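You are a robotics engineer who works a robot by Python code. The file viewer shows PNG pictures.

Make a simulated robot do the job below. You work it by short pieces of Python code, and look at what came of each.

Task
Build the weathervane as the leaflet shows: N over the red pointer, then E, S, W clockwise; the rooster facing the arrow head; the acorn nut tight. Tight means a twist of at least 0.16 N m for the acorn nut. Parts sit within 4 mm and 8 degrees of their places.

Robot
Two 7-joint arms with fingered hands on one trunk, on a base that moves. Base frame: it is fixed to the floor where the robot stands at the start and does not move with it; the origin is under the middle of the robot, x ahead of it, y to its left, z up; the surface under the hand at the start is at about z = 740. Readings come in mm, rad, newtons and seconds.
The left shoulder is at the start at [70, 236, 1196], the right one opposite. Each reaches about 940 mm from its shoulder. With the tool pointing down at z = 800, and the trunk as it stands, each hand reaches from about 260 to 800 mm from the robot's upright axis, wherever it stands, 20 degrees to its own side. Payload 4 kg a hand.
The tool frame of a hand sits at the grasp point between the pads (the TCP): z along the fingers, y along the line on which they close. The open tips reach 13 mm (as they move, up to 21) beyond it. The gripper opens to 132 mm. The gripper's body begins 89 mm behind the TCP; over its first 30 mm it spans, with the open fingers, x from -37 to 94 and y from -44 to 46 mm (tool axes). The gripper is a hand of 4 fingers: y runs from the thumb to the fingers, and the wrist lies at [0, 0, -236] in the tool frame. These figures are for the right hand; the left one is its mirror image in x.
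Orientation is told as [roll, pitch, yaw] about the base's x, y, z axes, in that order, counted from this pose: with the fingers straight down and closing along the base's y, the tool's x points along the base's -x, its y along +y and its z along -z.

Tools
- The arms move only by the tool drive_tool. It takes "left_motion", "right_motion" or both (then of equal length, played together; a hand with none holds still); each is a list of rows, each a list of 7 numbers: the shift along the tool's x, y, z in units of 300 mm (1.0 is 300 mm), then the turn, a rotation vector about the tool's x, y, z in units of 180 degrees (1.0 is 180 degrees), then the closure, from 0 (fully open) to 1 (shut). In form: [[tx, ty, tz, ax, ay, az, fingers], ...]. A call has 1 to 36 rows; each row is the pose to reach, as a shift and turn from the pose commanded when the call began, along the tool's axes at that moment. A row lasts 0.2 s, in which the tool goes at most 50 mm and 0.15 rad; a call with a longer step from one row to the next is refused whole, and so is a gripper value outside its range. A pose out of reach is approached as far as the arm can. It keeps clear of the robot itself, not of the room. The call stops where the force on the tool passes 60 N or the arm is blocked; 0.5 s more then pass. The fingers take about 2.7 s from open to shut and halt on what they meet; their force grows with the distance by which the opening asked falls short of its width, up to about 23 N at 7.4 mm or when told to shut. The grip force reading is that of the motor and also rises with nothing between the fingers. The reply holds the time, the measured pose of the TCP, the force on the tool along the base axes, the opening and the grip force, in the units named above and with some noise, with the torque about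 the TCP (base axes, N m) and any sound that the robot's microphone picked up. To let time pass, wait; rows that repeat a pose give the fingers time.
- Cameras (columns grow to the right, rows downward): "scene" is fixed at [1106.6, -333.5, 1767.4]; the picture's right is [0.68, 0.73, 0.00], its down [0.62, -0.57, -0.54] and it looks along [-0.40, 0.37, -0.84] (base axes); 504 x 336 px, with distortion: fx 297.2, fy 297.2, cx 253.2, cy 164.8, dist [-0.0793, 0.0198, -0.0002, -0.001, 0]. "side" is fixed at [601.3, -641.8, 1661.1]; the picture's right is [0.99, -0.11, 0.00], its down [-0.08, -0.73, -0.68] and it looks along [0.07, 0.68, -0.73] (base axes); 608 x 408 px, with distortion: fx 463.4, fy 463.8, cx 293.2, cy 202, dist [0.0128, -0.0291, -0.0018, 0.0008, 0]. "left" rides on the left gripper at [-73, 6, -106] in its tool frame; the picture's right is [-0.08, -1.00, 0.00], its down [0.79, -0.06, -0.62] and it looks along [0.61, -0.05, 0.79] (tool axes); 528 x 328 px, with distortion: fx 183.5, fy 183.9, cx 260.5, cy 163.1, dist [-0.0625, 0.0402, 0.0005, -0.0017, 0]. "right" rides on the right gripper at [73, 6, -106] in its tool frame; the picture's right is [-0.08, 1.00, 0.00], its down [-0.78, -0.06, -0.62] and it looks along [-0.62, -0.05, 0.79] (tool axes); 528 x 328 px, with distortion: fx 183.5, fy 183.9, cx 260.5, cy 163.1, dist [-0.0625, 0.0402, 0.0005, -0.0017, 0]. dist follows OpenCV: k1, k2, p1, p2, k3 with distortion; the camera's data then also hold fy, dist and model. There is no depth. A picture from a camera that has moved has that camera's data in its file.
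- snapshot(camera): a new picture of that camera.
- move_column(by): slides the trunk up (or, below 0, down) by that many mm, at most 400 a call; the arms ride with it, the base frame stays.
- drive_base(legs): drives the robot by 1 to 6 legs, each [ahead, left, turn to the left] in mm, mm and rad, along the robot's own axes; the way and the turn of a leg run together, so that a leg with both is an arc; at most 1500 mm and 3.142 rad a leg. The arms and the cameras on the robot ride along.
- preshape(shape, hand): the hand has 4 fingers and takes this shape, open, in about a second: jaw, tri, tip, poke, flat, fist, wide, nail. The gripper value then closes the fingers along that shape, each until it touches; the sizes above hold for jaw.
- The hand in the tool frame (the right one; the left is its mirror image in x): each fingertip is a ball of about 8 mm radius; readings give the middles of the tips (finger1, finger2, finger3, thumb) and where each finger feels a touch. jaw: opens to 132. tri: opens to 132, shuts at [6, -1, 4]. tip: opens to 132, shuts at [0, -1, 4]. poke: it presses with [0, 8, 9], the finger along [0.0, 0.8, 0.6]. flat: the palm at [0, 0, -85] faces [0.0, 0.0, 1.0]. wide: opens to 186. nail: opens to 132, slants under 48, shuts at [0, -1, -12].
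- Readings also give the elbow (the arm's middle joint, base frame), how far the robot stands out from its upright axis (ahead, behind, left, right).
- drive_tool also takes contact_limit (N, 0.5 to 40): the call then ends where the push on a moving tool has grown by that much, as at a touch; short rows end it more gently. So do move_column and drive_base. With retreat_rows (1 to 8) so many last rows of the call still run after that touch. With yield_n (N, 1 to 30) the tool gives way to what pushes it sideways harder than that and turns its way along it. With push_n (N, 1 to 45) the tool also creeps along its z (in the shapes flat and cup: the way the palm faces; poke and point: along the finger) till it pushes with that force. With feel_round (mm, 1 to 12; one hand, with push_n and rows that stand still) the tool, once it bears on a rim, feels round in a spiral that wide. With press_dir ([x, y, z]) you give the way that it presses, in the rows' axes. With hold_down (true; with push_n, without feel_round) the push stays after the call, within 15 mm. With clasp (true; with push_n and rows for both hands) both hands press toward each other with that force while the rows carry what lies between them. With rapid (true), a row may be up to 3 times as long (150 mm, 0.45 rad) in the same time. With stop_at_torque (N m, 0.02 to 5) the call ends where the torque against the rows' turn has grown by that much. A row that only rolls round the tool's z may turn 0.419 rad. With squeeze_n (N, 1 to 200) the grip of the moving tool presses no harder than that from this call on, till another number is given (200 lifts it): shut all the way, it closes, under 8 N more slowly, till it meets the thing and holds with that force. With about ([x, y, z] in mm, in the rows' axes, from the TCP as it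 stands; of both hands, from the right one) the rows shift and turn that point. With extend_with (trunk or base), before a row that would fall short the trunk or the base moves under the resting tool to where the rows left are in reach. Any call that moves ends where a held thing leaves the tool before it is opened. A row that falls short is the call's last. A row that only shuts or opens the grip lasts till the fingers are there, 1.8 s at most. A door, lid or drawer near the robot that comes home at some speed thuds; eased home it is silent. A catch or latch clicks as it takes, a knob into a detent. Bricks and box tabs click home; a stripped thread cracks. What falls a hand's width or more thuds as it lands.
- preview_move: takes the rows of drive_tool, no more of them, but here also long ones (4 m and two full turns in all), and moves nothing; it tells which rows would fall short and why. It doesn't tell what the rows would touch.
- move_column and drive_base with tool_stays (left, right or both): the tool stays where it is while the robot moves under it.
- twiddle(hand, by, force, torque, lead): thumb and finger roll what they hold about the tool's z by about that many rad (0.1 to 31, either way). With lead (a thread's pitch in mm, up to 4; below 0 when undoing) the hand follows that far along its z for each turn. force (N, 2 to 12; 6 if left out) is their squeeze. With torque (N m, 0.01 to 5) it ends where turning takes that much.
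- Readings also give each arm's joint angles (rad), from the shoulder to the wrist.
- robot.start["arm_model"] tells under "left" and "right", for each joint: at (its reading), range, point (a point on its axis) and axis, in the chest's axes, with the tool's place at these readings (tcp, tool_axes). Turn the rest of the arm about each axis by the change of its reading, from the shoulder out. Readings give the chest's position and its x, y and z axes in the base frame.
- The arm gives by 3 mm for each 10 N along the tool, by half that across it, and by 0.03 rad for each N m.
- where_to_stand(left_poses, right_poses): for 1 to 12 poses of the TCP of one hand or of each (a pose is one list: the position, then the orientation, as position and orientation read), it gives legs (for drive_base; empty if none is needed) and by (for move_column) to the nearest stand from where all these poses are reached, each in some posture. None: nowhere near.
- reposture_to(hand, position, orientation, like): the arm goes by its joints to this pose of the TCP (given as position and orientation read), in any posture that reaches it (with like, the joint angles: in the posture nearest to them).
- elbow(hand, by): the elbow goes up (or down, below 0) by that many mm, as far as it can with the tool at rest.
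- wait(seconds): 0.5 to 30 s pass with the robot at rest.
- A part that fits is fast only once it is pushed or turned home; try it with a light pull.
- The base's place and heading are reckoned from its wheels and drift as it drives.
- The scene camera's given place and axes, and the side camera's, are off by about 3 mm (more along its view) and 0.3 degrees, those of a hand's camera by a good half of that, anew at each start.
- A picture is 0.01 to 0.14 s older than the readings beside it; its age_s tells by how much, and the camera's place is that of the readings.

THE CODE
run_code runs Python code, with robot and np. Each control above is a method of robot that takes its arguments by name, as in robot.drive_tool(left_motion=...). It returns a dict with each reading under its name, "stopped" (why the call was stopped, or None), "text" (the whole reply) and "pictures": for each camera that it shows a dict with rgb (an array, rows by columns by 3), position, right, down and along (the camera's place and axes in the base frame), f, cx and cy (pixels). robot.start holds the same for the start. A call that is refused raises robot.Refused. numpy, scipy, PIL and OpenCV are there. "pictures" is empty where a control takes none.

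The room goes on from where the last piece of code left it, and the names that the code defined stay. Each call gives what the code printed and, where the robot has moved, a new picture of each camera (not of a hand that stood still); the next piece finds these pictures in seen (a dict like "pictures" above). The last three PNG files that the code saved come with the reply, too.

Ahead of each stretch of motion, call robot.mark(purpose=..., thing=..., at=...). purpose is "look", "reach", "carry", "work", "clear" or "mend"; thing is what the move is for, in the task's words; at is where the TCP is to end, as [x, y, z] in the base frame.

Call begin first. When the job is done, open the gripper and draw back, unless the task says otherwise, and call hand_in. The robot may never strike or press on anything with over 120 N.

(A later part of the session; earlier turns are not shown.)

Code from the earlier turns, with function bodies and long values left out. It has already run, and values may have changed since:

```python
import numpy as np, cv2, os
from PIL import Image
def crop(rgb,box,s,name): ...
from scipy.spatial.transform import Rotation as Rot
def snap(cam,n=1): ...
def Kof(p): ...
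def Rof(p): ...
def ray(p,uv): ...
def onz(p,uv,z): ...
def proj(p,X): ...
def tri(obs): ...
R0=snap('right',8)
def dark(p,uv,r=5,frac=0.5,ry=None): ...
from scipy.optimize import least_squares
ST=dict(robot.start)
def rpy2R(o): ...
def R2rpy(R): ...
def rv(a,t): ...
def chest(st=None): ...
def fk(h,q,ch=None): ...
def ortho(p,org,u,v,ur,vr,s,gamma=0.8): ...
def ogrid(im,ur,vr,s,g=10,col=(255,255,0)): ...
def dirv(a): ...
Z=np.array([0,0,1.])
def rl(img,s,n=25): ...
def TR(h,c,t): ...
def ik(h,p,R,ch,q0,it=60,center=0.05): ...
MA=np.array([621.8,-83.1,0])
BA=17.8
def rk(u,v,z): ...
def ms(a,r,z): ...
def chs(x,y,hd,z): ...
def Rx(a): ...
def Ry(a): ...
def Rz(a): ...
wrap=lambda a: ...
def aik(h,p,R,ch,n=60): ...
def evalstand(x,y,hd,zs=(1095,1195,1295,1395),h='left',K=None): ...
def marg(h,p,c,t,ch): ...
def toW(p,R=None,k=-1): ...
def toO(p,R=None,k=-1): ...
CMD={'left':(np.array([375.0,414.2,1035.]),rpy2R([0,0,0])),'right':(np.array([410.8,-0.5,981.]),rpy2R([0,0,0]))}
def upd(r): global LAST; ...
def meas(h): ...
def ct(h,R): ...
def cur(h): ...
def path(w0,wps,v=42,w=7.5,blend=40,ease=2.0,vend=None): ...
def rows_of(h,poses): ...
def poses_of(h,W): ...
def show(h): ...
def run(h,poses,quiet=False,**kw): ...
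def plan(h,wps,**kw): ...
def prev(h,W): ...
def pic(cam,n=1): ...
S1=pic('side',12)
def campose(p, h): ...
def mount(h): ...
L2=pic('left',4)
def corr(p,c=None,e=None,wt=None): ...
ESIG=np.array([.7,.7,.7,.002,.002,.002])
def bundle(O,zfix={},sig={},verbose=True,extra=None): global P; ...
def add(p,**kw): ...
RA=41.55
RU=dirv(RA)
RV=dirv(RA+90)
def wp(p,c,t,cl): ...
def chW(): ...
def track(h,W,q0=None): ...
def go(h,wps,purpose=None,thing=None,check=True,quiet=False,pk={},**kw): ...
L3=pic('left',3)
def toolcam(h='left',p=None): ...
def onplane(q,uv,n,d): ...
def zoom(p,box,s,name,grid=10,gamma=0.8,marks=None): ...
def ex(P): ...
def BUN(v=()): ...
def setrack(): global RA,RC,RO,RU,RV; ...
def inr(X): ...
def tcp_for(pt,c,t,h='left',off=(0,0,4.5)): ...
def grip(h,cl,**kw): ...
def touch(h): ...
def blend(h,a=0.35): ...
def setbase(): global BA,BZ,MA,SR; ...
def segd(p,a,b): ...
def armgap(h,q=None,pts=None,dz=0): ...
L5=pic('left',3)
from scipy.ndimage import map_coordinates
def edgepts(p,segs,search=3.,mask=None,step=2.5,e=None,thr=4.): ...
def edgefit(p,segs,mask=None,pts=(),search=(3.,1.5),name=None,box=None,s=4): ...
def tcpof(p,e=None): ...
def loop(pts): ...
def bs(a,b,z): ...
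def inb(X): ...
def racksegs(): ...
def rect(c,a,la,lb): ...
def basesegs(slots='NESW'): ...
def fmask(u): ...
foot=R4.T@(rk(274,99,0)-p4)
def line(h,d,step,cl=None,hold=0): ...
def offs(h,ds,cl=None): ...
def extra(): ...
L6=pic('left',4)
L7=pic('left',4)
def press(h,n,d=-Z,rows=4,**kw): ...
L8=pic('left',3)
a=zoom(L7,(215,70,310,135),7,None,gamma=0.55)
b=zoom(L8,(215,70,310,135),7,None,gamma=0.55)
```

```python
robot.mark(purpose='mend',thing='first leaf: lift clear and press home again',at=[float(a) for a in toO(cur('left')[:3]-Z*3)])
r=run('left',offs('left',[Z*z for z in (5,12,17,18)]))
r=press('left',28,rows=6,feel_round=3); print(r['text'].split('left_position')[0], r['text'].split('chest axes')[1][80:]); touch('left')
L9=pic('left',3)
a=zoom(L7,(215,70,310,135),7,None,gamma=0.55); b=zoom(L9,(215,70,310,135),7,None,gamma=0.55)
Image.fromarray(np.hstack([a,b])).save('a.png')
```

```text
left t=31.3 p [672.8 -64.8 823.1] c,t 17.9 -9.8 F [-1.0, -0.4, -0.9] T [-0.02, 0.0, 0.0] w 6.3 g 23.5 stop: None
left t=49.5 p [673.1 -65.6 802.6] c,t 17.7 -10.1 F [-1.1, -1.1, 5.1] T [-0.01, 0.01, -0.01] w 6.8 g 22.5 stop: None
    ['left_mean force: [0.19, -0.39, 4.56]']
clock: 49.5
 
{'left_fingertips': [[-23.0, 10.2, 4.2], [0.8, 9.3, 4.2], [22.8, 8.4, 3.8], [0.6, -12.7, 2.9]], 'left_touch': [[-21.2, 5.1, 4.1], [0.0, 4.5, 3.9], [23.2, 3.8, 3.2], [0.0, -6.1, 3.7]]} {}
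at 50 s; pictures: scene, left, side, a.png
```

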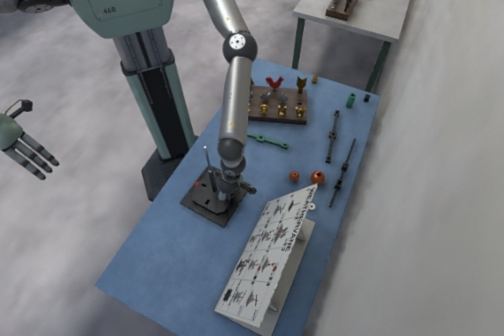

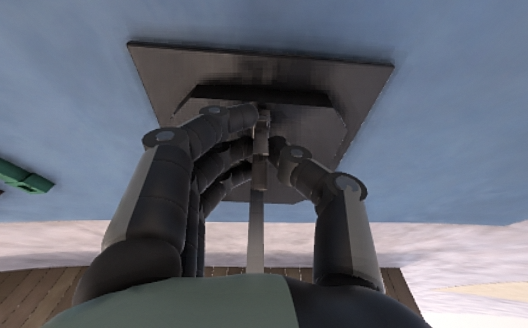

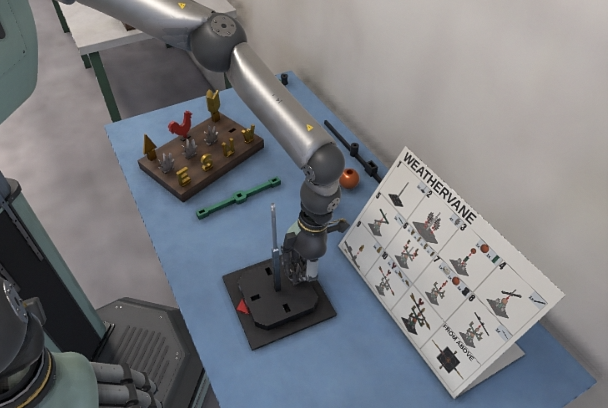

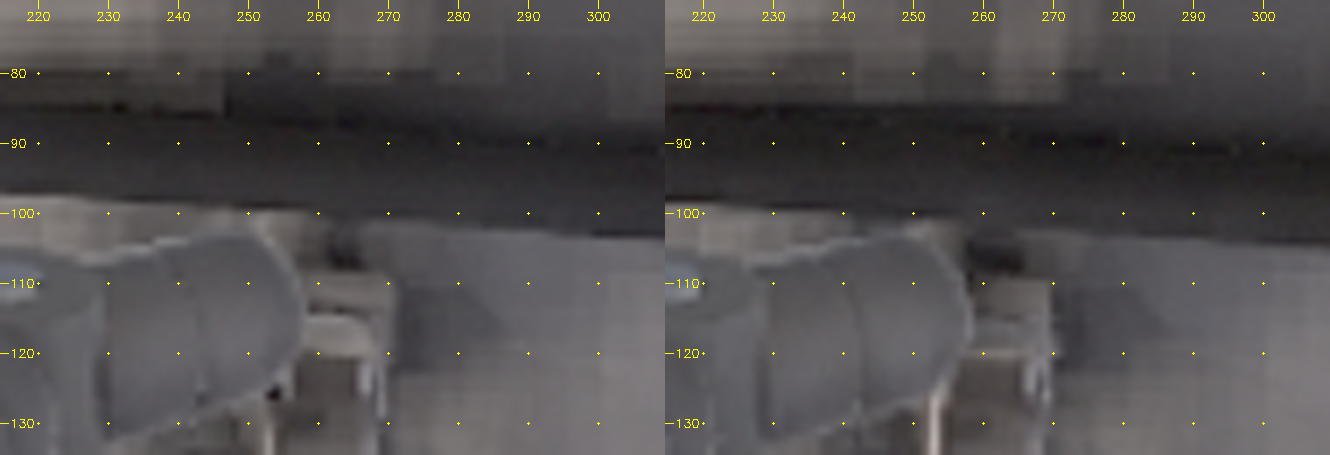

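```python
print([k for k in LAST if not k.startswith(('left_','right_'))]); print('\n'.join(l for l in LAST['text'].split('\n') if not l.startswith(('right_','left_'))))
print({k:v for k,v in LAST.items() if k.startswith('left_')})
```

```text
['stopped', 'text', 'clock', "left joints allow a turn about the tool's z of", 'the left tool went since the first touch', 'trunk travel left (down, up)', 'robot x, y, heading', 'stands out', 'chest position', 'chest axes', 'pictures']
clock: 49.5
left joints allow a turn about the tool's z of: [1.571, -6.283]
the left tool went since the first touch: [0.4, 0.2, -0.4]
trunk travel left (down, up): [-866.0, 74.0]
robot x, y, heading: [95.1, 20.8, -0.348]
stands out: [674.0, 288.0, 332.0, 614.0]
chest position: [97.8, 20.9, 1385.6]
chest axes: [[0.9395, -0.3424, -0.0032], [0.3424, 0.9395, 0.0017], [0.0024, -0.0027, 1.0]]
{'left_position': [673.1, -69.1, 802.6], 'left_orientation': [-0.002, 0.177, 0.301], 'left_contact_force': [-1.1, -1.1, 5.1], 'left_mean force': [0.19, -0.39, 4.56], 'left_torque': [-0.01, 0.01, -0.01], 'left_width': 6.8, 'left_grip_force': 22.5, 'left_shape': 'jaw', 'left_fingertips': [[-23.0, 10.2, 4.2], [0.8, 9.3, 4.2], [22.8, 8.4, 3.8], [0.6, -12.7, 2.9]], 'left_touch': [[-21.2, 5.1, 4.1], [0.0, 4.5, 3.9], [23.2, 3.8, 3.2], [0.0, -6.1, 3.7]], 'left_joint angles': [1.196, 0.14, -1.866, 0.712, -1.112, 0.173, -1.864], 'left_elbow': [547.6, 129.0, 1249.6]}
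at 50 s; pictures: none, as the robot has not moved
```

```python
robot.mark(purpose='work',thing='first leaf: press home and pull lightly',at=[float(a) for a in toO(cur('left')[:3])])
r=press('left',29,rows=7); touch('left')
L10=pic('left',3)
F=ST['left_contact_force'][2]
up=F/2.05+2.5
r=run('left',offs('left',[Z*z for z in (up*.4,up*.75,up*.9,up,up,up,up)])); extra()
L11=pic('left',3)
Image.fromarray(np.hstack([zoom(p,(225,80,295,135),7,None,gamma=0.55) for p in (L9,L10,L11)])).save('a.png')
```

```text
left t=51.4 p [676.  -67.1 791.9] c,t 17.5 -10.0 F [0.9, -3.5, 20.1] T [-0.05, 0.1, -0.13] w 8.3 g 22.7 stop: None
    ['left_mean force: [-0.74, -1.93, 18.82]']
{'left_fingertips': [[-23.5, 1.0, 1.8], [-0.4, 11.8, 5.8], [23.5, 11.5, 4.7], [0.3, -10.0, 1.5]], 'left_touch': [[-16.9, 8.3, -6.9], [-0.2, 6.9, 4.6], [22.6, 5.7, 5.0], [0.2, -2.9, 0.9]]} {}
left t=52.9 p [674.1 -66.8 792.7] c,t 17.5 -9.9 F [3.2, -5.2, -2.8] T [-0.01, -0.02, -0.16] w 7.6 g 23.1 stop: None
    ['left_mean force: [3.18, -5.6, -2.52]']
at 53 s; pictures: scene, left, side, a.png
```

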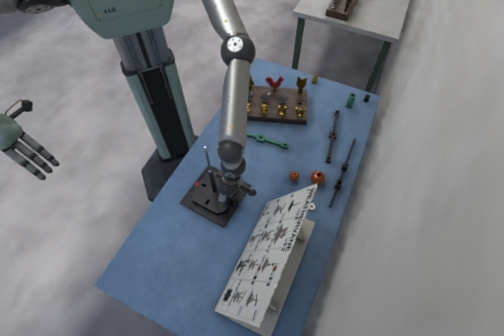

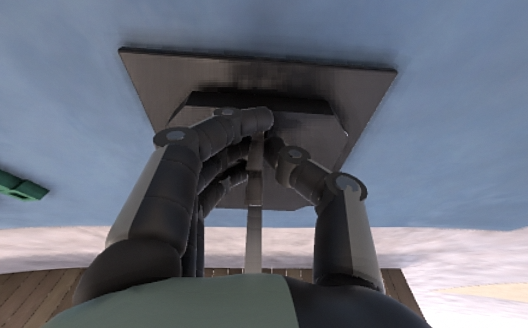

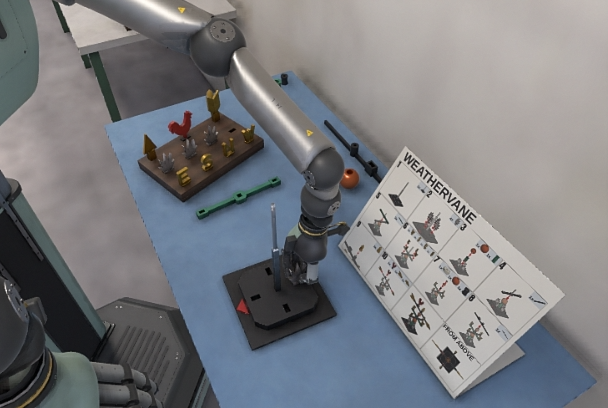

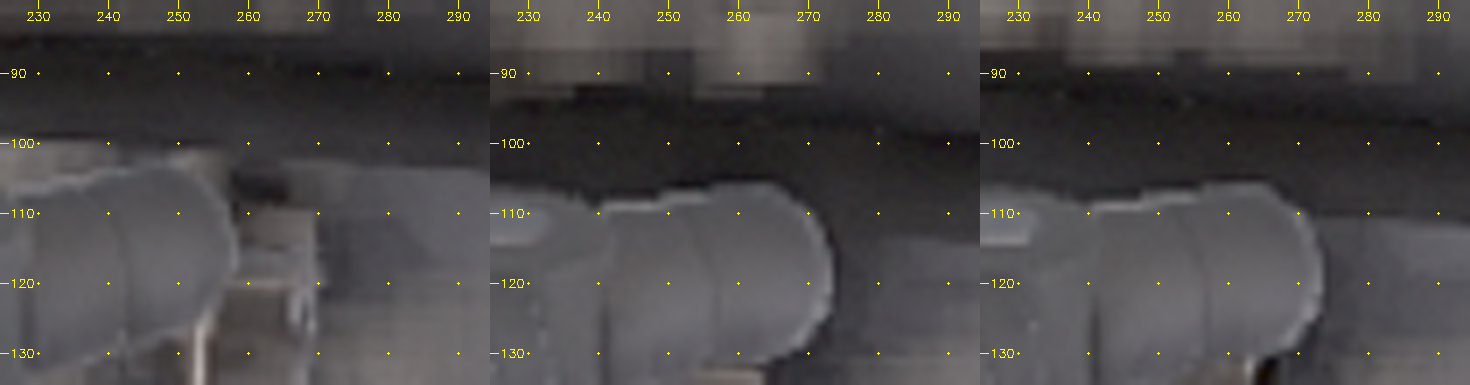

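```python
d=np.array([0.8,-1.5,0])
r=run('left',offs('left',[d+Z*z for z in (.7,1.5,2,2,2,2)])); extra(); touch('left')
L12=pic('left',3)
Image.fromarray(np.hstack([zoom(p,(225,90,305,225),6,None,gamma=0.55) for p in (L10,L11,L12)])).save('a.png')
```

```text
left t=54.2 p [674.9 -66.5 794.1] c,t 17.7 -9.9 F [1.5, -3.3, -4.8] T [-0.02, 0.0, -0.12] w 7.6 g 23.3 stop: None
    ['left_mean force: [1.24, -4.02, -5.06]']
{'left_fingertips': [[-23.5, 1.0, 1.8], [-0.4, 11.8, 5.8], [23.5, 11.5, 4.7], [-0.3, -9.6, 1.7]], 'left_touch': [[-17.1, 8.6, -7.0], [-0.5, 6.6, 4.7], [23.1, 4.8, 4.5], [-0.1, -3.4, 1.8]]} {}
at 54 s; pictures: scene, side, a.png
```

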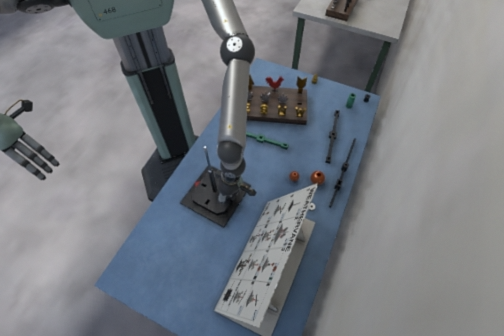

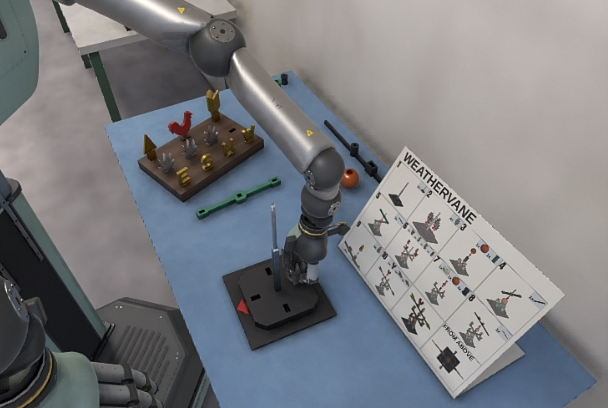

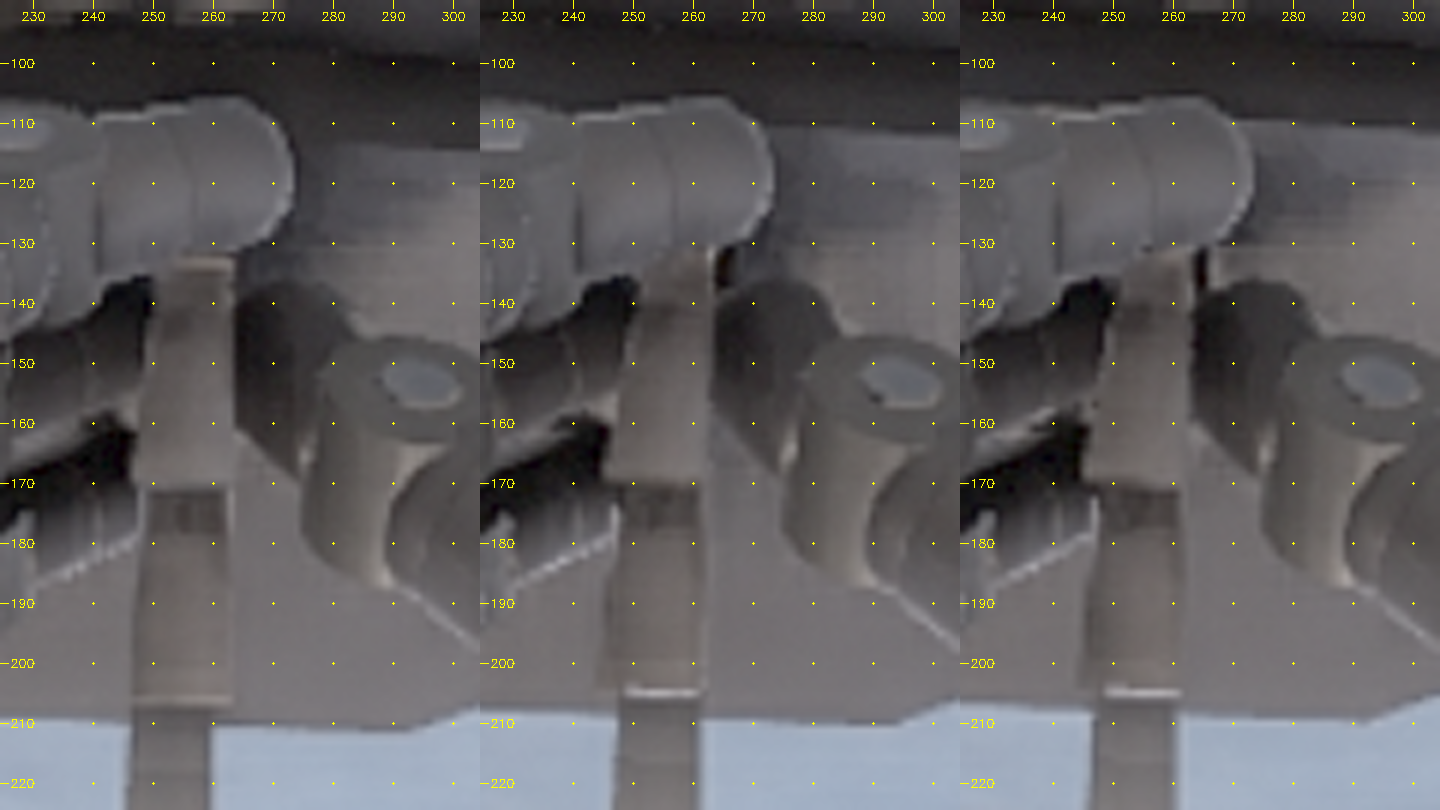

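```python
d=np.array([0.4,-1.4,0])
r=run('left',offs('left',[d*.5,d,d+Z*.5,d+Z*1,d+Z*1,d+Z*1,d+Z*1]),squeeze_n=7); extra(); touch('left')
L13=pic('left',3)
Image.fromarray(np.hstack([zoom(p,(225,90,305,225),5,None,gamma=0.55) for p in (L12,L13)])).save('a.png')
```

```text
left t=56.7 p [675.5 -66.4 798.2] c,t 17.8 -9.9 F [0.1, -1.5, -2.4] T [-0.03, -0.02, -0.06] w 5.3 g 7.0 stop: None
    ['left_mean force: [0.35, -1.19, -1.36]']
{'left_fingertips': [[-22.9, 4.1, 2.9], [0.0, 12.2, 5.8], [23.5, 11.5, 4.7], [0.5, -10.5, 3.1]], 'left_touch': [[-16.9, 6.2, -3.4], [-0.3, 6.2, 5.9], [22.5, 4.8, 5.0], [0.1, -4.0, 3.0]]} {}
at 57 s; pictures: scene, left, side, a.png
```

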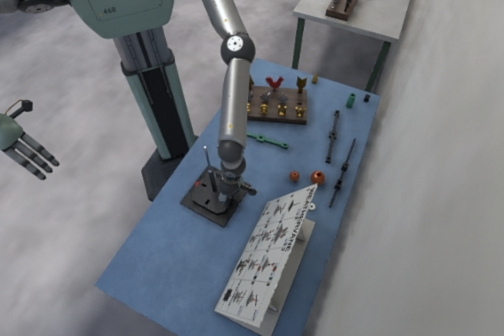

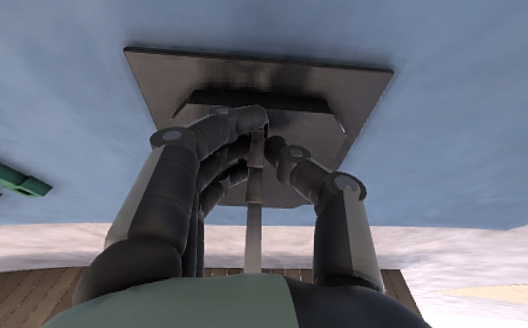

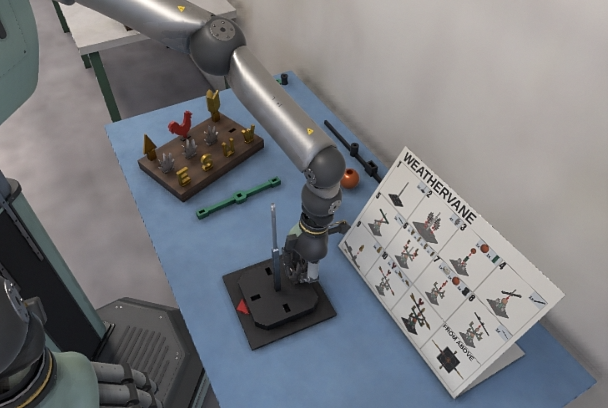

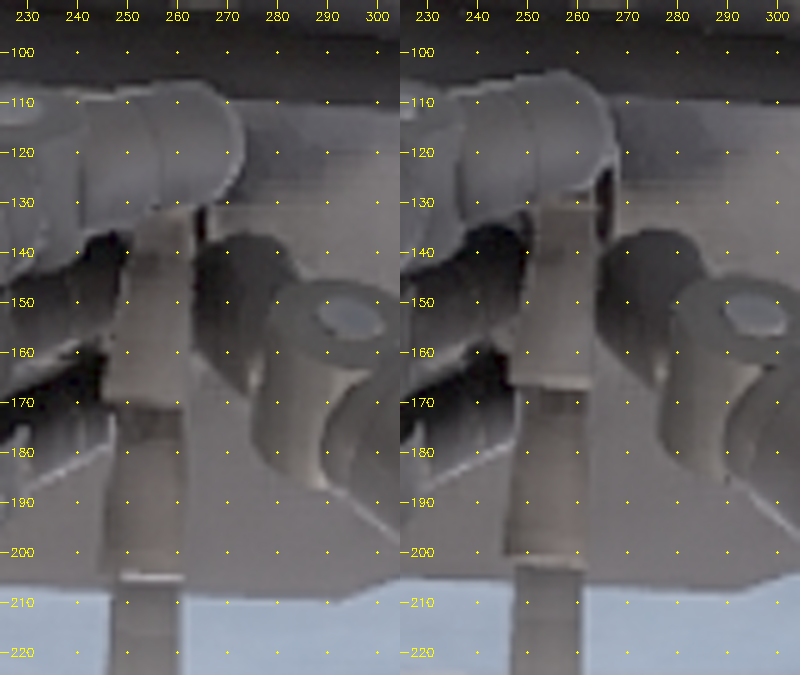

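```python
r=run('left',offs('left',[Z*z for z in (1,2,2.5,2.5,2.5,2.5)])); extra(); touch('left')
L14=pic('left',3)
Image.fromarray(np.hstack([zoom(p,(225,90,305,225),5,None,gamma=0.55) for p in (L13,L14)])).save('a.png')
```

```text
left t=58.0 p [674.5 -64.5 798.7] c,t 17.8 -9.9 F [0.8, -1.2, -1.3] T [0.03, 0.03, -0.04] w 5.5 g 7.2 stop: None
    ['left_mean force: [-0.06, -1.67, -2.45]']
{'left_fingertips': [[-22.9, 4.1, 2.9], [0.0, 12.2, 5.8], [22.8, 12.0, 5.4], [0.5, -10.5, 3.1]], 'left_touch': [[-17.8, 7.0, -2.7], [0.1, 5.8, 5.6], [22.8, 5.0, 5.4], [-0.7, -4.6, 2.3]]} {}
at 58 s; pictures: scene, side, a.png
```

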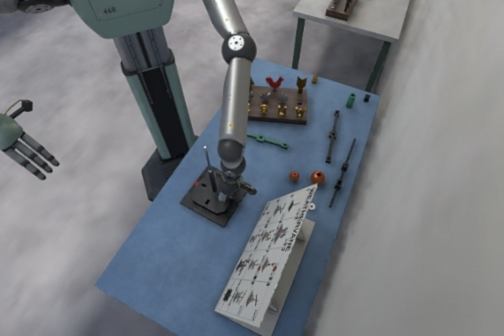

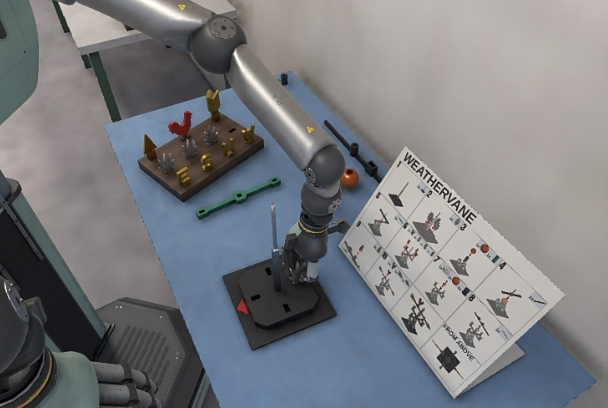

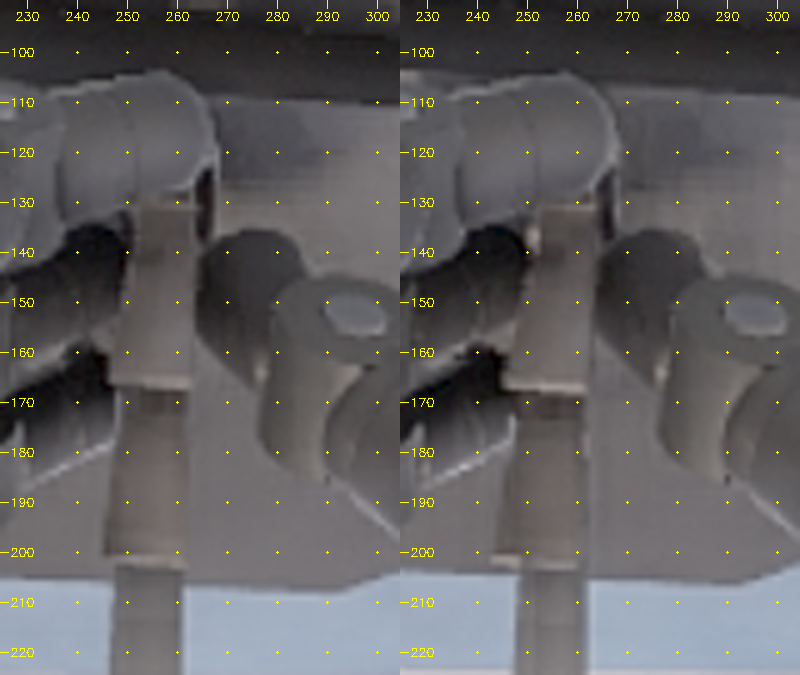

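```python
robot.mark(purpose='work',thing='first leaf: seat it',at=[float(a) for a in toO(cur('left')[:3]-Z*4)])
d=np.array([0,-0.4,0])
r=run('left',offs('left',[d-Z*z for z in (2,4,5.5,6.5,6.5,6.5)]),contact_limit=9); extra()
L15=pic('left',3)
# edges with a channel and a polarity: (A,B,inside point,channel,sign)  sign>0: value rises towards the inside point
def edgepts(p,segs,search=3.,mask=None,step=2.5,e=None,thr=2.5):
    q=corr(p,e=e); img=p['f32']; out=[]
    lin=(img/255.)**2.2
    ch={'g':img.mean(2),'b':(img[...,2]-img[...,0])*2,'n':(img[...,1]-(img[...,0]+img[...,2])/2)*2}
    for si,(A,B,I,cn,sg) in enumerate(segs):
        A=np.array(A,float);B=np.array(B,float)
        if min((A-q['position'])@q['along'],(B-q['position'])@q['along'])<15: 
            da,db=(A-q['position'])@q['along'],(B-q['position'])@q['along']
            if max(da,db)<40: continue
        ss=np.linspace(0.04,.96,200); XX=A+np.outer(ss,B-A); cc=(XX-q['position'])@Rof(q).T; uv=proj(q,XX)
        ok=(cc[:,2]>30)&(np.abs(cc[:,0]/cc[:,2])<1.6)&(np.abs(cc[:,1]/cc[:,2])<1.1)&(uv[:,0]>6)&(uv[:,0]<img.shape[1]-6)&(uv[:,1]>5)&(uv[:,1]<img.shape[0]-5)
        if mask is not None: ok&=~np.array([mask(u) for u in uv])
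        idx=np.where(ok)[0]
        if len(idx)<3: continue
        L=np.linalg.norm(np.diff(uv,axis=0),axis=1)[idx[idx<199]].sum()
        if L<2.5: continue
        n=int(np.clip(L/step,2,16)); m=min(.3,1.5/L)
        for j in idx[(np.linspace(m,1-m,n)*(len(idx)-1)).astype(int)]:
            X=XX[j]; u2=proj(q,[X,X+(B-A)*1e-3,X+np.array(I)*.5]); u=u2[0]; t=u2[1]-u; t/=np.linalg.norm(t); nn=np.array([-t[1],t[0]])
            if nn@(u2[2]-u)<0: nn=-nn
            d=np.arange(-search-1,search+1.01,.25)
            pr=np.mean([map_coordinates(ch[cn],[u[1]+d*nn[1]+k*t[1],u[0]+d*nn[0]+k*t[0]],order=1) for k in(-1,0,1)],0)
            g=(pr[4:]-pr[:-4]); g=np.abs(g) if sg==0 else g*sg
            dd=d[2:-2]; i=np.argmax(g*np.exp(-.5*(dd/(search*1.1))**2))
            if g[i]<thr or i<2 or i>len(g)-3: continue
            jj=slice(max(i-4,0),i+5); w=np.clip(g[jj]-.4*g[i],0,None); o=(dd[jj]*w).sum()/w.sum()
            out.append((X,u+o*nn,nn,si,ss[j]))
    return out
BM=dict(pa=99.8,pz=744.,tz=740.5,ta=74.6,sl=10.3,sw=5.35)
def basesegs(p,slots='',m=None,ma=None,ba=None,bz=None):
    m=m or BM; ma=MA if ma is None else ma; ba=BA if ba is None else ba; bz=BZ if bz is None else bz
    cp=corr(p)['position']; S=[]; az={'S':0,'E':90,'N':180,'W':270}
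    for a in (0,90,180,270):
        n=dirv(ba+a); t=dirv(ba+a+90); vis=(cp-MA)@n
        z=m['tz'] if vis>99.8 else m['pz']
        S.append((ma+n*m['pa']-t*m['pa']+Z*z,ma+n*m['pa']+t*m['pa']+Z*z,-n,'b',-1))
        if vis>85: S.append((ma+n*m['ta']-t*50+Z*bz,ma+n*m['ta']+t*50+Z*bz,-n,'g',1))
    for k in slots:
        n=dirv(ba+az[k]); t=dirv(ba+az[k]+90); c=ma+n*SR+Z*bz
        for a,b,la,lb in ((n,t,m['sl'],m['sw']),(-n,t,m['sl'],m['sw']),(t,n,m['sw'],m['sl']),(-t,n,m['sw'],m['sl'])): S.append((c+a*la-b*lb,c+a*la+b*lb,-a,'g',-1))
    return S
def fmask(u): return (u[1]>99 and 95<u[0]<277) or (u[1]>132 and 95<u[0]<291) or (u[1]>147 and 95<u[0]<400) or u[1]>230
def fm3(u): return (u[0]<392 and u[1]>170)
PS=[(L5,'SW',fmask),(L6,'S',fmask),(L7,'',fmask),(L9,'',fmask),(L15,'',fmask),(S1,'NESW',None),(L2,'N',None),(L3,'',fm3),(R0,'NESW',None)]
for p in (L5,L6,L7,L9,L15): p['e']=np.zeros(6)
keys=list(BM)
for it in range(3):
    EE=[edgepts(p,basesegs(p,s),2.5 if it==0 else 1.5,mk) for p,s,mk in PS]
    def res(x,split=False):
        m=dict(zip(keys,x[:6])); r=[]
        for i,((p,s,mk),E) in enumerate(zip(PS,EE)):
            S=basesegs(p,s,m,np.r_[x[6:8],0],x[8],x[9]); X=np.array([S[a[3]][0]+(S[a[3]][1]-S[a[3]][0])*a[4] for a in E])
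            e=x[10+6*i:16+6*i]; q=corr(p,e=e)
            r.append(((proj(q,X)-np.array([a[1] for a in E]))*np.array([a[2] for a in E])).sum(1)/.6)
            if not split: r.append(e/ESIG*(1 if p['cam']!='side' else 3))
        return r if split else np.concatenate(r+[[(m['pz']-m['tz']-3.5)/1.]])
    x0=np.r_[[BM[k] for k in keys],MA[:2],BA,BZ,np.ravel([p.get('e',np.zeros(6)) for p,_,_ in PS])]
    s=least_squares(res,x0,loss='soft_l1',x_scale='jac',max_nfev=15)
    BM=dict(zip(keys,s.x[:6])); MA=np.r_[s.x[6:8],0]; BA,BZ=s.x[8:10]
    for i,(p,_,_) in enumerate(PS): p['e']=s.x[10+6*i:16+6*i]
print({k:round(float(v),2) for k,v in BM.items()},MA,BA,BZ)
for (p,_,_),r_ in zip(PS,res(s.x,True)): print(p['cam'],len(r_),(np.sqrt(np.mean(r_**2))*.6).round(2),p['e'][:3].round(1),(p['e'][3:]*1e3).round(1), inb(tcpof(p)[0]+tcpof(p)[1]@foot) if p['cam']=='left' else '')
S1.pop('e')
```

```text
left t=59.4 p [675.2 -65.6 793.7] c,t 17.8 -9.9 F [-0.2, -2.4, 0.7] T [-0.03, 0.0, 0.0] w 6.5 g 6.3 stop: None
    ['left_mean force: [0.38, -1.45, 0.81]']
{'pa': 99.92, 'pz': 745.59, 'tz': 741.01, 'ta': 74.04, 'sl': 10.43, 'sw': 5.34} [621.3627396  -83.90109477   0.        ] 18.02575114620299 768.8289395902073
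left 90 0.25 [-0.4  0.2 -0.3] [-0.2  0.  -0.3] [ 52.83   1.51 809.79]
left 64 0.18 [-0.3 -0.2  0.3] [-0.  -0.5 -0.1] [ 51.85  -1.03 786.67]
left 64 0.2 [0.  0.  1.3] [-0.2 -0.9  1.5] [ 54.11   2.03 769.51]
left 64 0.2 [ 0.1 -0.3 -0.1] [-0. -0.  0.] [ 54.54   1.76 768.69]
left 64 0.15 [ 0.6 -0.1 -0.4] [-0.2  0.4  0.8] [5.6280e+01 6.4000e-01 7.6074e+02]
side 132 0.11 [0. 0. 0.] [-0.1  0.  -0.1] 
left 52 0.17 [ 0.   0.1 -0.1] [-0.2  0.7  0.4] [  82.73  362.43 1193.85]
left 70 0.24 [ 0.3  0.1 -0.1] [ 0.6  1.2 -0.5] [ 94.69 571.46 851.63]
right 129 0.21 [-0.  -0.1 -0.5] [-0.6 -0.2 -0.3]
at 59 s; pictures: scene, left, side
```

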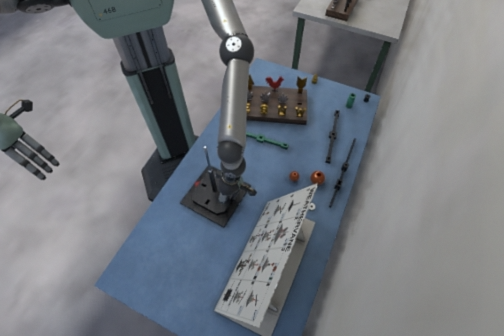

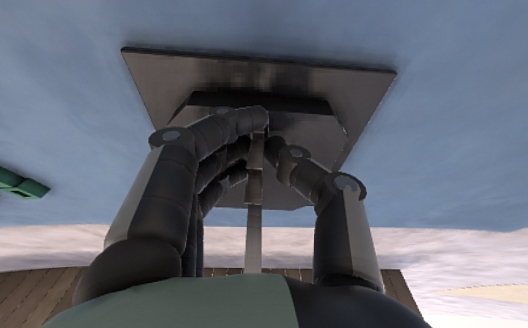

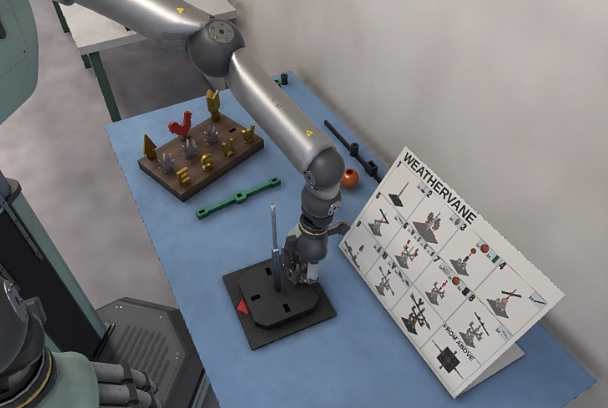

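```python
def edgefit(p,segs,mask=None,pts=(),search=(3.,1.5),quiet=False,sig=1.5):
    e=np.zeros(6)
    for sr in search:
        E=edgepts(p,segs,sr,mask,e=e)
        X=np.array([a[0] for a in E]);U=np.array([a[1] for a in E]);N=np.array([a[2] for a in E])
        def res(e):
            q=corr(p,e=e); r=[((proj(q,X)-U)*N).sum(1)/.6] if len(E) else []
            r.append(e/(ESIG*[sig,sig,sig,1,1,1]))
            for Xp,uv in pts: r.append((proj(q,Xp)[0]-uv)/.25)
            return np.concatenate(r)
        e=least_squares(res,e,loss='soft_l1',x_scale=ESIG).x
    p['e']=e; r=res(e)[:len(X)]*.6
    if not quiet: print('  fit n',len(X),'rms %.2f'%np.sqrt(np.mean(r**2)),'e',e[:3].round(1),(e[3:]*1e3).round(1))
    return e
def racksegs(p):
    cp=corr(p)['position']; S=[]; c=rk(154,99,0)
    for n,t,la,lb in ((RU,RV,153.8,99.2),(-RU,RV,153.8,99.2),(RV,RU,99.2,153.8),(-RV,RU,99.2,153.8)):
        if (cp-c)@n>la+8:
            S.append((c+n*la-t*lb,c+n*la+t*lb,-n,'g',1)); S.append((c+n*la-t*lb-Z*30.6,c+n*la+t*lb-Z*30.6,-n,'b',-1))
        else: S.append((c+n*la-t*lb,c+n*la+t*lb,-n,'b',-1))
    return S
def slotsegs(c,az,la,lb):
    n=dirv(az);t=dirv(az+90)
    return [(c+a*l1-b*l2,c+a*l1+b*l2,-a,'g',-1) for a,b,l1,l2 in ((n,t,la,lb),(-n,t,la,lb),(t,n,lb,la),(-t,n,lb,la))]
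p6,R6=tcpof(L6); q=corr(L6)
tb=(onz(q,(256.3,103.8),BZ)+onz(q,(268.4,104.3),BZ))/2; print('tab near edge',inb(tb),'tool',R6.T@(tb-p6))
TABT=R6.T@(tb-dirv(BA)*10-p6); print('tab bottom centre, tool',TABT, 'seated:',[inb(tcpof(p)[0]+tcpof(p)[1]@TABT) for p in (L7,L9)])
robot.mark(purpose='clear',thing='first leaf',at=[float(a) for a in toO(cur('left')[:3]+Z*70)])
r=grip('left',0.80,squeeze_n=15)
c0=cur('left'); g=tcp_for(rk(192.8,98.5,30),RA,-10)
r=go('left',[wp(c0[:3]+Z*70+dirv(BA)*15,BA,-10,.78),wp(c0[:3]+Z*110+dirv(BA+90)*130+dirv(BA)*10,BA+5,-10,.78),wp(g+Z*95,RA,-10,.78),wp(g+Z*18,RA,-10,.78)],'reach','second leaf in the rack',pk=dict(blend=[30,100,40],v=38))
def fmask2(u): return (u[1]>99 and 90<u[0]<400) or u[1]>230
L16=pic('left',3); edgefit(L16,racksegs(L16),fmask2); print(inr(tcpof(L16)[0]),inr(cur('left')[:3]),inr(toW(*meas('left'))[0]))
S5=pic('side',4)
a=zoom(L16,(200,40,320,180),6,None,marks=proj(corr(L16),rect(rk(274,99,0),RA,10.5,5.4)+rect(rk(194,99,0),RA,14,7)+rect(rk(194,99,64),RA,.1,4.5)))
b=zoom(S5,(260,240,320,310),12,None,gamma=.6,marks=proj(corr(S5),rect(ms(BA,SR,BZ),BA,14,7)+[ms(BA,SR,BZ+64)]))
Image.fromarray(np.hstack([a,b])).save('a.png')
```

```text
tab near edge [ 58.98  -3.28 768.83] tool [-15.08274323  -1.65620542  48.58696232]
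tab bottom centre, tool [-5.23360752 -1.68605189 50.31717467] seated: [array([ 5.1270e+01, -2.6000e-01,  7.5167e+02]), array([ 5.1640e+01, -5.6000e-01,  7.5086e+02])]
left t=60.8 p [675.  -65.3 794.5] c,t 17.9 -9.9 F [0.5, 0.4, -0.1] T [-0.03, -0.01, -0.04] w 26.5 g 0.1 stop: None
{'left_fingertips': [[-22.2, 20.2, 5.3], [0.5, 21.1, 5.9], [22.8, 21.4, 5.6], [-0.2, -22.1, 3.2]]} {}
left t=66.0 p [472.5 438.6 812.2] c,t 41.3 -9.9 F [-0.4, 0.4, -0.3] T [0.03, -0.01, 0.04] w 29.0 g 0.0 stop: None
  fit n 19 rms 0.19 e [-0.6 -0.4  0.3] [ 0.2 -0.2 -0.3]
[196.4 101.6  40.6] [193.6  98.5  52.4] [196.  100.9  40.7]
at 66 s; pictures: scene, left, side, a.png
```

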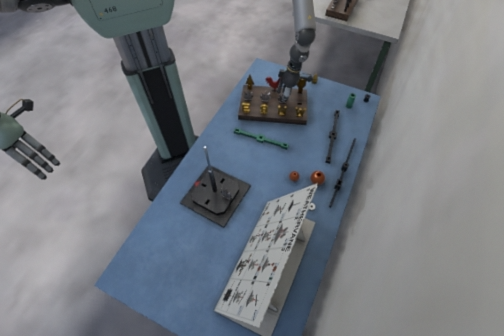

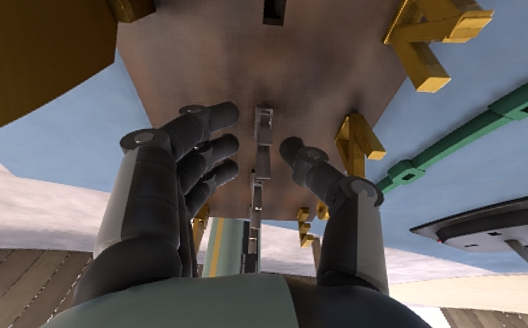

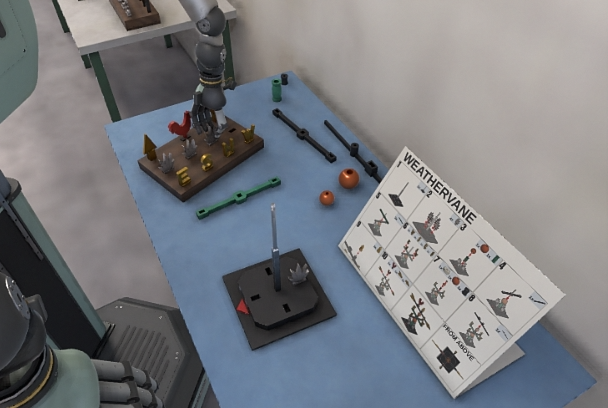

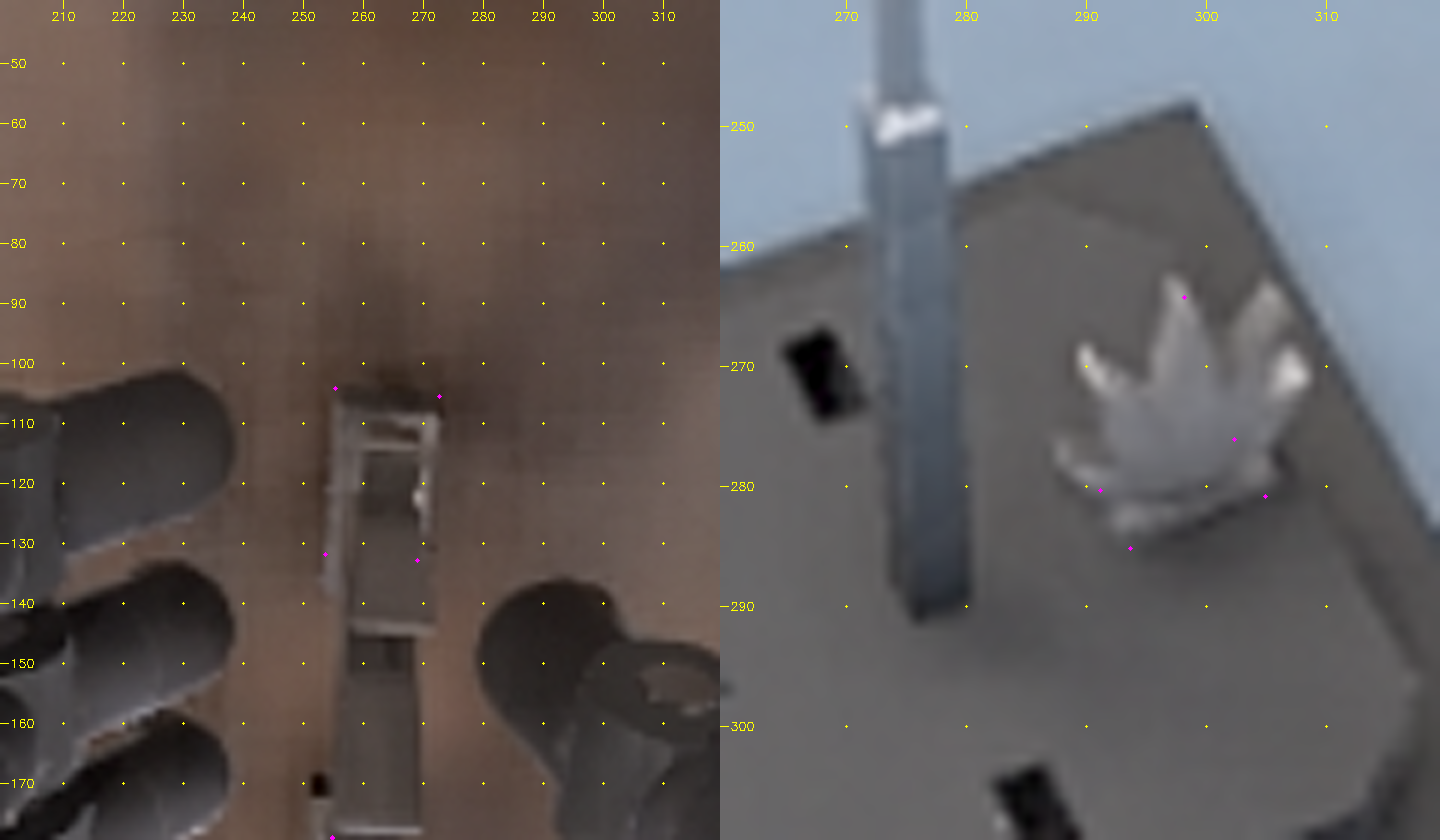

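```python
def sync(h,p=None,a=1.0):
    pm,Rm=toW(*meas(h)); pc,Rc=toW(*CMD[h])
    if p is not None:
        pf,Rf=tcpof(p); pm=(pm+2*pf)/3; w=(Rot.from_matrix(Rm@Rc.T).as_rotvec()+Rot.from_matrix(Rf@Rc.T).as_rotvec())/2
    else: w=Rot.from_matrix(Rm@Rc.T).as_rotvec()
    print('  sync',(pm-pc).round(1),(w*1e3).round(1))
    CMD[h]=toO(pc+a*(pm-pc),Rot.from_rotvec(w*.4).as_matrix()@Rc)
sync('left',L16)
g=tcp_for(rk(193.3,99.4,30),RA,-10)
r=go('left',[wp(g,RA,-10,.84)],pk=dict(v=12),check=False)
r=grip('left',1.0)
L17=pic('left',2)
def leafhover(az,dz=4.5):
    # TCP that puts the tab's bottom dz over the slot
    return ms(BA+az,SR,BZ+dz)-TR('left',BA+az,-10)@TABT
TABT=np.array([-5.2,-1.3,51.3])+[-1.8,0,0]*np.array([0,0,0])
hs=leafhover(-90,12); c0=cur('left')
W=[wp(c0[:3]+Z*110,RA,-10,1),wp(ms(BA+150,170,900),-20,-10,1),wp(ms(BA+215,150,900),-62,-10,1),wp(hs+dirv(BA-90)*12+Z*45,BA-90,-10,1),wp(hs,BA-90,-10,1)]
PW=plan('left',W,blend=[30,100,80,25],v=36); print(len(PW)); prev('left',PW)
def handpts(h,p,R,w=10):
    s=1 if h=='right' else -1; S=[]
    for x in(-23,0,23): S+=[([x,w/2+8,5],9),([x,w/2+24,-12],11),([x,w/4+42,-45],13),([x,32,-88],14)]
    S+=[([0,-w/2-8,4],9),([0,-w/2-20,-15],11),([0,-w/4-43,-44],13),([0,-32,-88],14),([0,0,-115],46),([s*75,6,-106],22),([s*50,6,-115],12),([0,0,-165],36),([0,0,-200],36),([0,0,-236],39)]
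    return np.array([p+R@np.array(a,float) for a,_ in S]),np.array([b for _,b in S])
MASTP=np.array([ms(0,0,z) for z in np.arange(775,1050,8.)])
def pathgap(h,PW,obs,ro=6,w=10,arm=True):
    out=[]; T=track(h,PW) if arm else [None]*len(PW)
    for a,t in zip(PW,T):
        R=TR(h,a[3],a[4]); C,rr=handpts(h,a[:3],R,w)
        g=(np.linalg.norm(C[:,None]-obs[None],axis=2)-rr[:,None]).min()-ro
        ga=999
        if t is not None:
            wr=a[:3]-R[:,2]*236; ga=min(min(segd(o,t[2],t[3])-48,segd(o,t[3],wr)-40) for o in obs[::2])-ro
        out.append((round(g),round(ga),None if t is None else round(float(t[1]),2)))
    return out
print(pathgap('left',PW,MASTP))
zoom(L17,(225,90,305,205),5,'a.png',gamma=0.6)
```

```text
sync [  0.1   4.  -11.8] [ 2.5 -0.6 -1.8]
left t=67.2 p [471.1 437.  807.9] c,t 41.3 -9.9 F [0.4, 0.0, -0.9] T [0.0, -0.02, 0.02] w 22.5 g 0.1 stop: None
left t=68.7 p [470.9 437.3 807.7] c,t 41.3 -9.9 F [-0.2, 0.2, 0.6] T [0.01, -0.02, -0.02] w 4.5 g 15.1 stop: None
{'left_fingertips': [[-23.7, 9.0, 4.8], [0.2, 10.2, 5.4], [23.9, 10.1, 5.4], [0.5, -13.1, 4.2]], 'left_touch': [[-23.5, 2.6, 5.4], [-0.5, 3.7, 6.2], [22.3, 3.3, 5.1], [-0.1, -5.7, 3.5]]} {}
28
28 rows: every row is in reach
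left fingertips at the last pose, as now bent (base frame): [[653.0, -157.0, 825.0], [647.0, -135.0, 828.0], [640.0, -114.0, 833.0], [625.0, -143.0, 830.0]]
[(485, 514, 0.59), (485, 515, 0.63), (485, 517, 0.6), (476, 513, 0.51), (442, 479, 0.44), (407, 443, 0.39), (372, 407, 0.34), (339, 371, 0.21), (307, 335, 0.08), (276, 300, 0.01), (246, 266, 0.0), (220, 233, 0.0), (187, 202, 0.0), (148, 173, 0.0), (111, 147, 0.0), (76, 125, 0.0), (49, 108, 0.04), (39, 98, 0.07), (55, 95, 0.11), (63, 100, 0.15), (67, 110, 0.22), (68, 120, 0.25), (57, 120, 0.18), (43, 105, 0.15), (34, 89, 0.12), (28, 72, 0.07), (22, 56, 0.06), (20, 52, 0.05)]
at 69 s; pictures: scene, left, side, a.png
```

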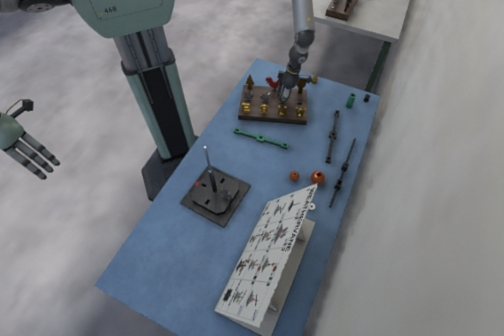

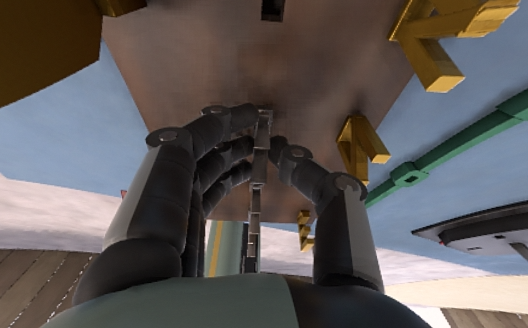

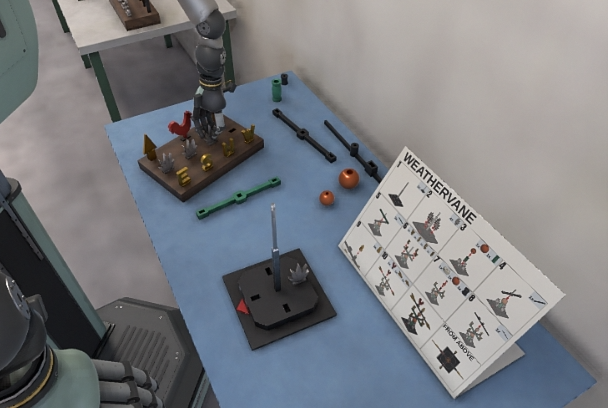

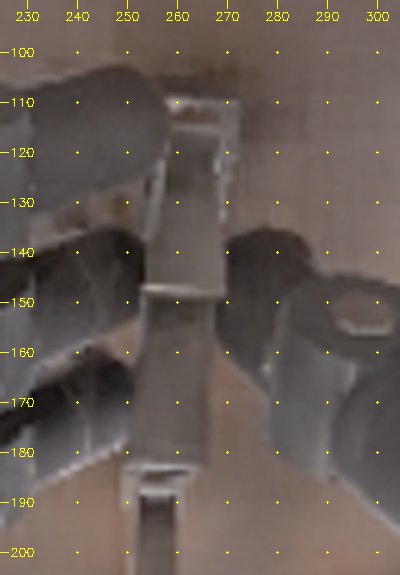

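```python
def worst(h,a,obs=MASTP,ro=5):
    R=TR(h,a[3],a[4]); Q,m,E,J=aik(h,a[:3],R,chW(),60); wr=np.array(a[:3])-R[:,2]*236
    g=np.array([min(min(segd(o,e,j)-48,segd(o,j,wr)-40) for o in obs[::2])-ro for e,j in zip(E,J)])
    return Q,m,E,g
Q,m,E,g=worst('left',wp(leafhover(-90,-16),BA-90,-10,1))
for i in np.argsort(g)[::max(1,len(g)//10)]: print(Q[i].round(2),m[i].round(2),E[i].round(),g[i].round())
print(ST['left_joint angles'])
```

```text
[ 0.66 -0.17 -0.39  0.71 -0.57 -1.53  1.63] 0.23 [ 431.   77. 1135.] -40.0
[ 0.69 -0.17 -0.4   0.67 -0.67 -1.51  1.73] 0.23 [ 438.   76. 1142.] -37.0
[ 0.73 -0.17 -0.42  0.62 -0.77 -1.47  1.83] 0.23 [ 446.   73. 1151.] -32.0
[ 0.6  -0.19 -0.41  0.8  -0.22 -1.57  1.31] 0.21 [ 413.   77. 1123.] -25.0
[ 0.81 -0.16 -0.5   0.49 -0.92 -1.36  2.  ] 0.24 [ 462.   66. 1171.] -18.0
[ 0.58 -0.21 -0.43  0.81  0.02 -1.58  1.1 ] 0.2 [ 406.   73. 1120.] -9.0
[ 0.58 -0.22 -0.45  0.81  0.17 -1.58  0.97] 0.18 [ 403.   69. 1121.] 0.0
[ 0.59 -0.24 -0.46  0.77  0.37 -1.56  0.79] 0.16 [ 401.   61. 1125.] 13.0
[ 0.61 -0.28 -0.45  0.71  0.57 -1.53  0.61] 0.12 [ 401.   48. 1132.] 26.0
[ 0.65 -0.33 -0.4   0.62  0.77 -1.47  0.41] 0.07 [ 402.   31. 1146.] 39.0
[0.902, 1.555, -1.911, 1.738, -0.637, 0.005, -1.97]
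at 69 s; pictures: none, as the robot has not moved
```

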